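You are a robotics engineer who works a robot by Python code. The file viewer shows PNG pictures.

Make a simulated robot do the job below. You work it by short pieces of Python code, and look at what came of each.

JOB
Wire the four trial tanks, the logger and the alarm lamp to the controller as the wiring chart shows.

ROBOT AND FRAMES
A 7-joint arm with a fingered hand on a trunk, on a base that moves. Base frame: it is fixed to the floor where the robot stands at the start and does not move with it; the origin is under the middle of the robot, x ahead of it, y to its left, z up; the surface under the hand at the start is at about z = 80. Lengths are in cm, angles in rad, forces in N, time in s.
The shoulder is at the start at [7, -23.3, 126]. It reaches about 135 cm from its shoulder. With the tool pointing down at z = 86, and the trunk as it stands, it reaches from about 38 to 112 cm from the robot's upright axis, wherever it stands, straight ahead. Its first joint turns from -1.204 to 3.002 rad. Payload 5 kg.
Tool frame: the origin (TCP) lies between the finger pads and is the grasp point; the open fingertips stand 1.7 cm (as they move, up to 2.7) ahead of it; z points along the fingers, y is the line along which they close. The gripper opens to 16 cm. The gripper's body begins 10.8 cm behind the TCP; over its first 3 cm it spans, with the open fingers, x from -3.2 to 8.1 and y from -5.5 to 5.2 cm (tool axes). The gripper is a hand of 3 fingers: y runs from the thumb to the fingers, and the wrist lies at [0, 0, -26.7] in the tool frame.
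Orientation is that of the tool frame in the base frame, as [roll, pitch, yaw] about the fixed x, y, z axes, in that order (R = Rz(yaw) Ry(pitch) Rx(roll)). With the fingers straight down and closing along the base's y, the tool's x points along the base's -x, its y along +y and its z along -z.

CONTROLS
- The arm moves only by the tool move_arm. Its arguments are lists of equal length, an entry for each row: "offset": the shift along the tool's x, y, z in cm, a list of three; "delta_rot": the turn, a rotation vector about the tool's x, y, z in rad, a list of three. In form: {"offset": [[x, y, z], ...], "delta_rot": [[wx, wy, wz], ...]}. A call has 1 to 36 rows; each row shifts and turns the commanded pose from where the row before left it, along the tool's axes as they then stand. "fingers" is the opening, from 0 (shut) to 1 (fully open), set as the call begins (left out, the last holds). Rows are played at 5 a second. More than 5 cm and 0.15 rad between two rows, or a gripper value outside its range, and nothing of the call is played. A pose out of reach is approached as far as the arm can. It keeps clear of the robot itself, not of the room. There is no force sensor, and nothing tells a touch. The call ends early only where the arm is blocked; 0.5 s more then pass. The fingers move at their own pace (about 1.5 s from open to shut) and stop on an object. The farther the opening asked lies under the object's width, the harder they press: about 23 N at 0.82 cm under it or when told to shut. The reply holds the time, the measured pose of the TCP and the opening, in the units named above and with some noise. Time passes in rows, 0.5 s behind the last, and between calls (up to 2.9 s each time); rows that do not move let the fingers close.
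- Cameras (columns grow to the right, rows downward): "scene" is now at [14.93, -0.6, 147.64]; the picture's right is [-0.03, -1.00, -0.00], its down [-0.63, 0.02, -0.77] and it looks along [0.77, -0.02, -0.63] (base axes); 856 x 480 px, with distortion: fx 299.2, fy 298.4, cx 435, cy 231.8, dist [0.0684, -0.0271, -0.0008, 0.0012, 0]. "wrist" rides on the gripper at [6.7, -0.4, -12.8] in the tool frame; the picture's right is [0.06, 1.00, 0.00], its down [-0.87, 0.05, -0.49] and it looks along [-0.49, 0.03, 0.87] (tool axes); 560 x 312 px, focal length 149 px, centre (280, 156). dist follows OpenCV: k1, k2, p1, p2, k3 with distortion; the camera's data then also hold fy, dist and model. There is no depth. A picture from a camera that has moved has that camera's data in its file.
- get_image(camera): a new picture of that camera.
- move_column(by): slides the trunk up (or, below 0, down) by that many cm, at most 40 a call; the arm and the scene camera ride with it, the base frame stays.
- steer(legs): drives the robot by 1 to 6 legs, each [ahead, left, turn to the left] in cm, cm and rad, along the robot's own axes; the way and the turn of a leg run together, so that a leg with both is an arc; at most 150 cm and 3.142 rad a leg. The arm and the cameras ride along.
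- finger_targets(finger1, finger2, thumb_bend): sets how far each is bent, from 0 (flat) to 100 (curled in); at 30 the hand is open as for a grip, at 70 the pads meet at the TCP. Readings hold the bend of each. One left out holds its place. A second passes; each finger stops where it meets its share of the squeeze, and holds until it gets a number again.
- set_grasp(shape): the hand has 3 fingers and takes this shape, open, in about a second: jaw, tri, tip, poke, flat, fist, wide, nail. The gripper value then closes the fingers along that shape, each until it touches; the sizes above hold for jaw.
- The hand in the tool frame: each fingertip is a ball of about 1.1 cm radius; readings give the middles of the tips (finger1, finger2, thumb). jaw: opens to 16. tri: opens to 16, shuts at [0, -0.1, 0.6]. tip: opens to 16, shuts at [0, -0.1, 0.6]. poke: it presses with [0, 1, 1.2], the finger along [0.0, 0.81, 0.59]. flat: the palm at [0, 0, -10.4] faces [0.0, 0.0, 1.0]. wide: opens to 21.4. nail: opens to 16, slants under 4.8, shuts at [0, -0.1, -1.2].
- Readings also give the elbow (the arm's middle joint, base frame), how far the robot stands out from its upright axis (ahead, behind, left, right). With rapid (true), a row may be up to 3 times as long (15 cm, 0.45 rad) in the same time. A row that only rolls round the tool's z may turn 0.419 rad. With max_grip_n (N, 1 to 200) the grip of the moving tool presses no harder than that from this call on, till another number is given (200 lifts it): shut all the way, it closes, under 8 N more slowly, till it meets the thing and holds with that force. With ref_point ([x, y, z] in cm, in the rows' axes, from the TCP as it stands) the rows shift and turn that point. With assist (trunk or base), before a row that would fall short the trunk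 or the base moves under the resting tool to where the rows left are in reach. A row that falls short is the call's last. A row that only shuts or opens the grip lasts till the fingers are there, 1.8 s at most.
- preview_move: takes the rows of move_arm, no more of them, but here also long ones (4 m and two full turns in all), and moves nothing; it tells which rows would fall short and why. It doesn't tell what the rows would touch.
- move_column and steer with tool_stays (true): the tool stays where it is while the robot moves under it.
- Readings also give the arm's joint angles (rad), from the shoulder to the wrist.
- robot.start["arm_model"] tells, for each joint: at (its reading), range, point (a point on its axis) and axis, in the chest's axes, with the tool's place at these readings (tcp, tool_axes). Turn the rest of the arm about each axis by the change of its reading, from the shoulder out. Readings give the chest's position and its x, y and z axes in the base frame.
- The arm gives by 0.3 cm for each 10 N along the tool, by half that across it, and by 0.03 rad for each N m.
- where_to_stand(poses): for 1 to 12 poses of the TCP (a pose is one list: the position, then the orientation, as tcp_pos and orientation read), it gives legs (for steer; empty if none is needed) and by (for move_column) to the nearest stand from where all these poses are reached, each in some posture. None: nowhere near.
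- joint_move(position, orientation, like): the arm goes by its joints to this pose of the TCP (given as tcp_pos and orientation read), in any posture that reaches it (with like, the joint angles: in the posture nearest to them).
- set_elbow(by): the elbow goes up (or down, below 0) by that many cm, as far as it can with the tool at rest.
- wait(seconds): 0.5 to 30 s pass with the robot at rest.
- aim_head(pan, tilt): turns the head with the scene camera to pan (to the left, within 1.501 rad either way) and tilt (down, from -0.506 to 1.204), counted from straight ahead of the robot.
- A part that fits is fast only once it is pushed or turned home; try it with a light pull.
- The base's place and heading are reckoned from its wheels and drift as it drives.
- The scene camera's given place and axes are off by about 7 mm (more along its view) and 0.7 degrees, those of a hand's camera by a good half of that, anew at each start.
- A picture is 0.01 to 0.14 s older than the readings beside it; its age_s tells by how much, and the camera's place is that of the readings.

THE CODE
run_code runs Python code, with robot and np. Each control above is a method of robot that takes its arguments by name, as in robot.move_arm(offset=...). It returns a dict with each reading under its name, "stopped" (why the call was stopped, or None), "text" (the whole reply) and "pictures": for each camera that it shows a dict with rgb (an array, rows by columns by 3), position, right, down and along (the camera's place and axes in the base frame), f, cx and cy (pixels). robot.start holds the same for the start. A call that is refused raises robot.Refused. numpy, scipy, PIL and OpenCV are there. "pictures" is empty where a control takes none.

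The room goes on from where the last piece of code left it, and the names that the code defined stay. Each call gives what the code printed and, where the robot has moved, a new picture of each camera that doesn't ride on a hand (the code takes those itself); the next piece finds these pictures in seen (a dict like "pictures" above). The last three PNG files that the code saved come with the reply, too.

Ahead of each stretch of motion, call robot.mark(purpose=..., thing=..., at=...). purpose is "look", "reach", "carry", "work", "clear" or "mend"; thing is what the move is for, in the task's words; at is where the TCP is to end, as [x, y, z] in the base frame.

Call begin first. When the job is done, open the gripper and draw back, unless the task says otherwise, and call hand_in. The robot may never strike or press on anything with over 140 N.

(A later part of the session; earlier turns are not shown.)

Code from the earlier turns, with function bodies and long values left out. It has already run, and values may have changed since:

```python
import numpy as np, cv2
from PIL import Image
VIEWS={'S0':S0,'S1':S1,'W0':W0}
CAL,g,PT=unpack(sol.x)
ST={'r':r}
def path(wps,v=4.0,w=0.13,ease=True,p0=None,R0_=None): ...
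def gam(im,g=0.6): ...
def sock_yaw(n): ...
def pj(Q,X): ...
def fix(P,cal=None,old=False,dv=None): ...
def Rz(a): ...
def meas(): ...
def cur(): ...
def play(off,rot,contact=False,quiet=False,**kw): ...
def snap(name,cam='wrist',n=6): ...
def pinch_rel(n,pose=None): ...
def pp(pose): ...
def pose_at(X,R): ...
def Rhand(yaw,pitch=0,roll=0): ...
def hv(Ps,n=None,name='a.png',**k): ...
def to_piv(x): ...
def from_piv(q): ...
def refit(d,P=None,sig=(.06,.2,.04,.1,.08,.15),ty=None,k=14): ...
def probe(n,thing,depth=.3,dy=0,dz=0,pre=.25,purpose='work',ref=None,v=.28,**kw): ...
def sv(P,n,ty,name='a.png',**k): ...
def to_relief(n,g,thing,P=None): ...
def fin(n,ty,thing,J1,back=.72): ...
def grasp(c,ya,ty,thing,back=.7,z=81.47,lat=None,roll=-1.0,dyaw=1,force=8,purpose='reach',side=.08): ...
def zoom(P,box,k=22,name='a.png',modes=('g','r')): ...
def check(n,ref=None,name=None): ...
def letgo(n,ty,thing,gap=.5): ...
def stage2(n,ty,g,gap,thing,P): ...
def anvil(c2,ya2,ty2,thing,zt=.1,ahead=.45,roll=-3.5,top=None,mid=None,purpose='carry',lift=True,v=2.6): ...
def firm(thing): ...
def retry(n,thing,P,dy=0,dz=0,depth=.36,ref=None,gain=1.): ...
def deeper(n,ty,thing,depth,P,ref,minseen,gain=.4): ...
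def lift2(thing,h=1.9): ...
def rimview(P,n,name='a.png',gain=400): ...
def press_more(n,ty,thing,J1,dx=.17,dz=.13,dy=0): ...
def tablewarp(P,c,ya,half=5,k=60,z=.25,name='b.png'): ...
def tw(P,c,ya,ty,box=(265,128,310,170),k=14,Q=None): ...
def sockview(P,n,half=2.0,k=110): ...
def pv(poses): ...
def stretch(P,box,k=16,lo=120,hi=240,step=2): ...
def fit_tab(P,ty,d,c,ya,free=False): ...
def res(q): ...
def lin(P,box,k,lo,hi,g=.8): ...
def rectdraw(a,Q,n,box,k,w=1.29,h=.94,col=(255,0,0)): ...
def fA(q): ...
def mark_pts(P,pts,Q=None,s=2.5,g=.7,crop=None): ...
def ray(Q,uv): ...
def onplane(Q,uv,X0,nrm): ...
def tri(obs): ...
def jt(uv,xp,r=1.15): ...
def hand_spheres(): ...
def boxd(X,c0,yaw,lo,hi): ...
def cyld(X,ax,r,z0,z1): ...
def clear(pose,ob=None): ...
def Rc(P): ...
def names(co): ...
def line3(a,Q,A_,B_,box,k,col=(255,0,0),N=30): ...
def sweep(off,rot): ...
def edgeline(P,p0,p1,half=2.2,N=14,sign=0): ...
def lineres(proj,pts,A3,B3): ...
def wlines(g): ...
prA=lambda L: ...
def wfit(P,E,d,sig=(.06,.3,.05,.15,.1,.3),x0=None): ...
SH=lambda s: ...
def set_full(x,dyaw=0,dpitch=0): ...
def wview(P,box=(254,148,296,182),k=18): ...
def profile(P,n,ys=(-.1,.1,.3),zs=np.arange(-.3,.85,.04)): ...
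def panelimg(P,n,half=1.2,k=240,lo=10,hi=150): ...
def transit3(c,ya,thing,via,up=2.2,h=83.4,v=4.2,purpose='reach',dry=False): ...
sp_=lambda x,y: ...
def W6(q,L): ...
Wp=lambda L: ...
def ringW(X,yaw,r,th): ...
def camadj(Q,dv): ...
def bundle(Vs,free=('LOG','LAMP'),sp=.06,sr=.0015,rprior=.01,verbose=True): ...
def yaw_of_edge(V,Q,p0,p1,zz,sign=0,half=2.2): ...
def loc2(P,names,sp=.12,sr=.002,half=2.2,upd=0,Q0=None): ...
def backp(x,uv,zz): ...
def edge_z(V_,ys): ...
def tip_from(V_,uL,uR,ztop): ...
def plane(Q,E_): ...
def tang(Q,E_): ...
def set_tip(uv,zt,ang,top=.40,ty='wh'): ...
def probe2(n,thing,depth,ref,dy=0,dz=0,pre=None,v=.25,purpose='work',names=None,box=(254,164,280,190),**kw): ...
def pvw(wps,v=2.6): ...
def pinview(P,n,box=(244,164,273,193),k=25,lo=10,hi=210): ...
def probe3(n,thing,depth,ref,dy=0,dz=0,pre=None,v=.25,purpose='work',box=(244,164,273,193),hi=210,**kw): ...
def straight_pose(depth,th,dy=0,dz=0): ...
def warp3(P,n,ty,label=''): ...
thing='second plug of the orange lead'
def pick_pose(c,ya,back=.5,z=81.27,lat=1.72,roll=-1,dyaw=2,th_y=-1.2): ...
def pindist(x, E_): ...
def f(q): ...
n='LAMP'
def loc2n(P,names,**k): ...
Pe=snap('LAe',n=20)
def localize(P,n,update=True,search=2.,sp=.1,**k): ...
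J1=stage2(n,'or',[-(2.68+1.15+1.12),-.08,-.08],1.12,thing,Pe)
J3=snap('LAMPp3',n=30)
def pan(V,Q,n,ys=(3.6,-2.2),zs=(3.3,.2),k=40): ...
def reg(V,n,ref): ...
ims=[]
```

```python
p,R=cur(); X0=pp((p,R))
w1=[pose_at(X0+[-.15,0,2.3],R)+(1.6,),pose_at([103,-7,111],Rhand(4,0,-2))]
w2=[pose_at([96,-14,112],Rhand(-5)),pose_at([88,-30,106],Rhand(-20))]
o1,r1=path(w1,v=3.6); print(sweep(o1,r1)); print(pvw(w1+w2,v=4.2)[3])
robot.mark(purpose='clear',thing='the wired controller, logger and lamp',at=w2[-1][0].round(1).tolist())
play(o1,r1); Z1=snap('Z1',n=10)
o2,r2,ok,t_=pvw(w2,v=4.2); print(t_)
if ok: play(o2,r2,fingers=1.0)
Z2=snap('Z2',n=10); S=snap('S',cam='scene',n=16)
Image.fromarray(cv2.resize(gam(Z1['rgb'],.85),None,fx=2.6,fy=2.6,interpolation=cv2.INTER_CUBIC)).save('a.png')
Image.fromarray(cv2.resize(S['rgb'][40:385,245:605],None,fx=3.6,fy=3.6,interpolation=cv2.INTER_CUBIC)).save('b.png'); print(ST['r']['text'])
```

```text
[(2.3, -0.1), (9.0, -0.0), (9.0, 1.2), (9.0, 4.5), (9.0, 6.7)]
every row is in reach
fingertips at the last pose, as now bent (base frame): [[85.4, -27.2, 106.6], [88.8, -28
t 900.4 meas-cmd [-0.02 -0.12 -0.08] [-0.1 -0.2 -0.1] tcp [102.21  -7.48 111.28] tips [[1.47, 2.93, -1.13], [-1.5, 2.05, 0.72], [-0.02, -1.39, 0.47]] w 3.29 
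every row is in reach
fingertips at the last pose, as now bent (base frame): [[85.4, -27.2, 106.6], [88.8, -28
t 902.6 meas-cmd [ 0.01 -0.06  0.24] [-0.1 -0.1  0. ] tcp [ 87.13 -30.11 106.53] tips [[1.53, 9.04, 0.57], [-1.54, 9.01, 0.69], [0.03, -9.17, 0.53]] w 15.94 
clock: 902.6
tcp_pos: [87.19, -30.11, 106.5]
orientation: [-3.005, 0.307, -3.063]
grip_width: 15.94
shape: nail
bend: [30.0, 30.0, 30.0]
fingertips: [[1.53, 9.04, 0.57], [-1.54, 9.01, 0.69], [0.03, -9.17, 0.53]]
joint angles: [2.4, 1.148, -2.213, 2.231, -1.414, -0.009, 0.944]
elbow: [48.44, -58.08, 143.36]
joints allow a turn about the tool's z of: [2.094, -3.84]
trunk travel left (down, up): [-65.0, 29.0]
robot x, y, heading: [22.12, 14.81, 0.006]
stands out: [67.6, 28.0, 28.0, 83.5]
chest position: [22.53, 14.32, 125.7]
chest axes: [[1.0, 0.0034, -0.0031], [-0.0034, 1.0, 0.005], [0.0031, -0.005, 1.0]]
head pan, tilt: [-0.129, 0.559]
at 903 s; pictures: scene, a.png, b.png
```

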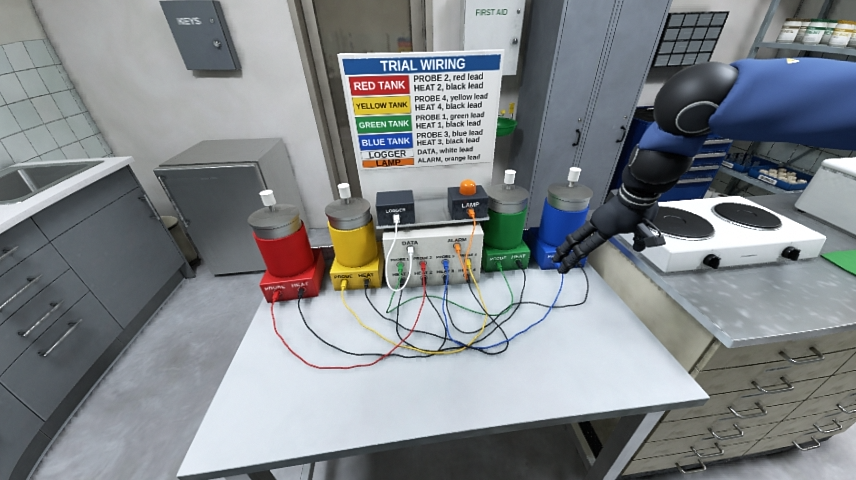

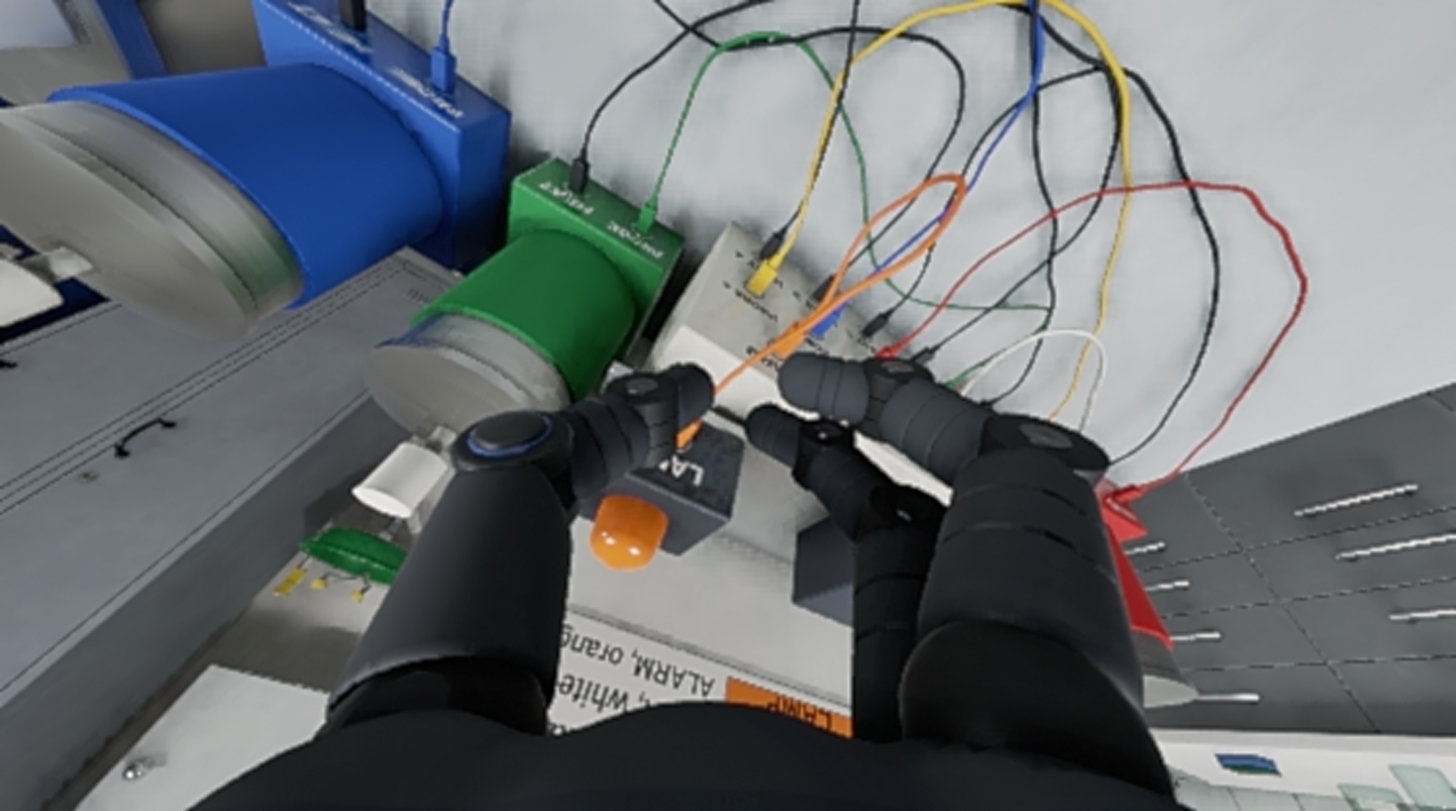

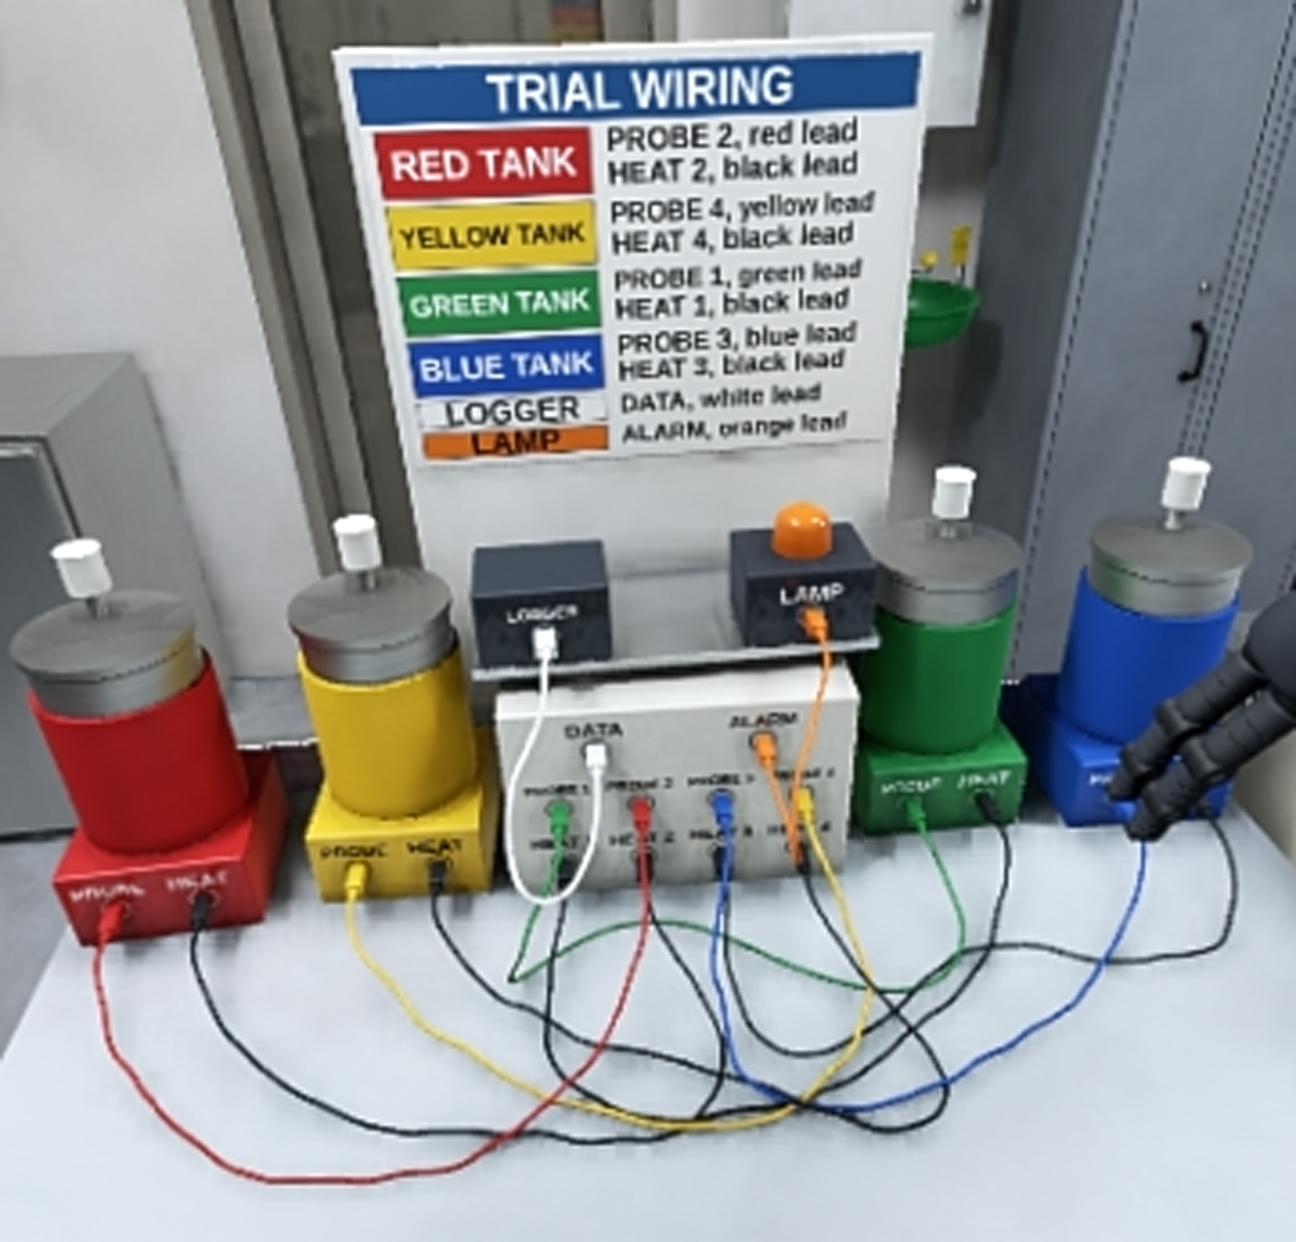

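```python
def tile(V,s_,ty):
    V2=dict(V); V2['Q']=V.get('Q') or fix(V); a=warp3(V2,s_,ty,'')[:450,70:290].copy(); cv2.putText(a,s_,(5,440),0,.9,(255,0,255),2); return cv2.resize(a,None,fx=.7,fy=.7)
L1=[(Z2,'BP','col'),(Z2,'BH','blk'),(Z2,'GP','col'),(Z2,'GH','blk'),(VIEWS['LAa'],'P4','col'),(VIEWS['LAa'],'H4','blk'),(VIEWS['LOGp3'],'P3','col'),(VIEWS['LOGp3'],'H3','blk'),(VIEWS['LOGp3'],'P2','col'),(Z1,'H2','blk')]
L2=[(VIEWS['cH2'],'P1','col'),(VIEWS['cH2'],'H1','blk'),(VIEWS['cH2'],'YP','col'),(VIEWS['cH2'],'YH','blk'),(VIEWS['LOGa'],'RP','col'),(VIEWS['cH2'],'RH','blk'),(VIEWS['LOGp3'],'DATA','wh'),(VIEWS['LOGp3'],'LOG','wh'),(Z2,'ALARM','or'),(Z2,'LAMP','or')]
Image.fromarray(np.vstack([np.hstack([tile(*a) for a in L]) for L in (L1,L2)])).save('a.png')
Image.fromarray(cv2.resize(gam(Z2['rgb'],.85),None,fx=2.6,fy=2.6,interpolation=cv2.INTER_CUBIC)).save('b.png')
```

```text
at 903 s; pictures: a.png, b.png
```

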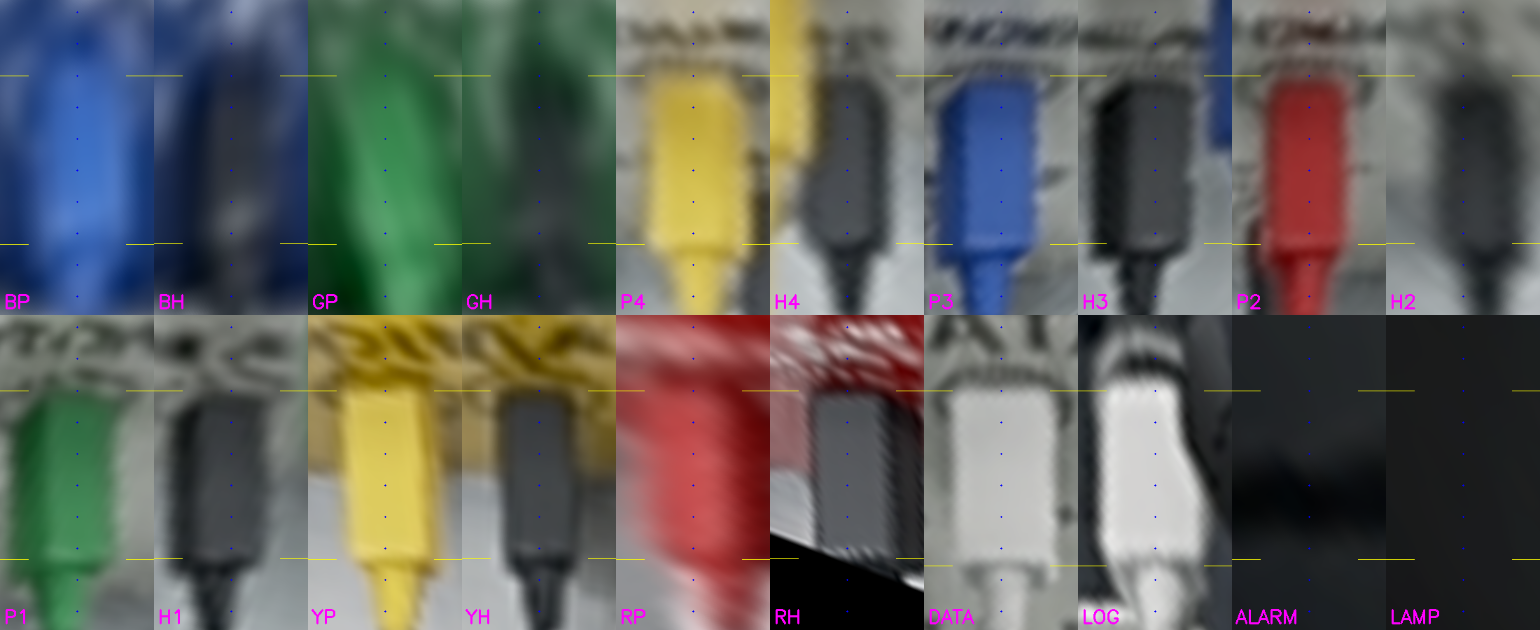

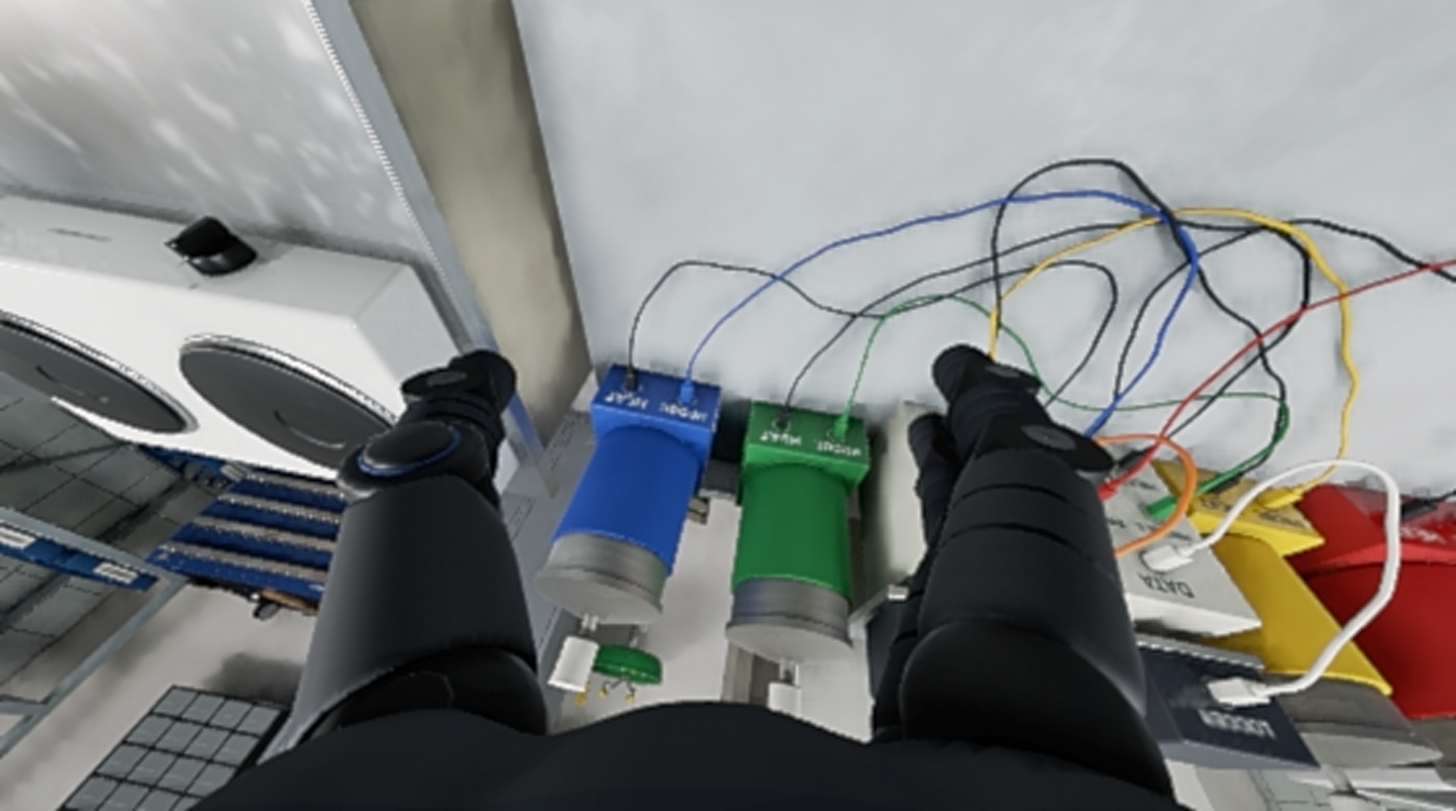

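```python
L3=[(Z1,'ALARM','or'),(Z1,'LAMP','or'),(VIEWS['LAMPp3'],'ALARM','or'),(Z1,'GP','col'),(Z1,'GH','blk'),(Z1,'BP','col'),(Z1,'BH','blk'),(VIEWS['LAMPp3'],'GP','col'),(VIEWS['LAMPp3'],'GH','blk')]
Image.fromarray(np.hstack([tile(*a) for a in L3])).save('a.png')
```

```text
at 903 s; pictures: a.png
```

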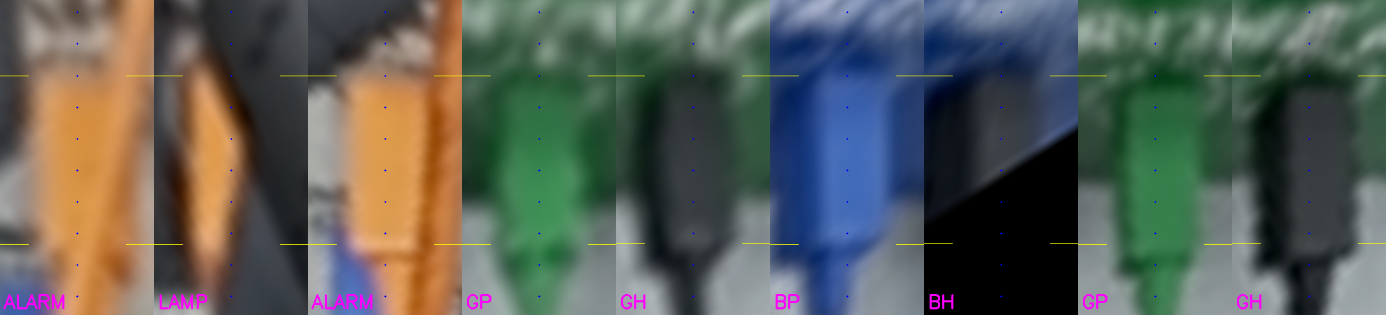

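Request:
hand_in()

```text
Handed in.
```

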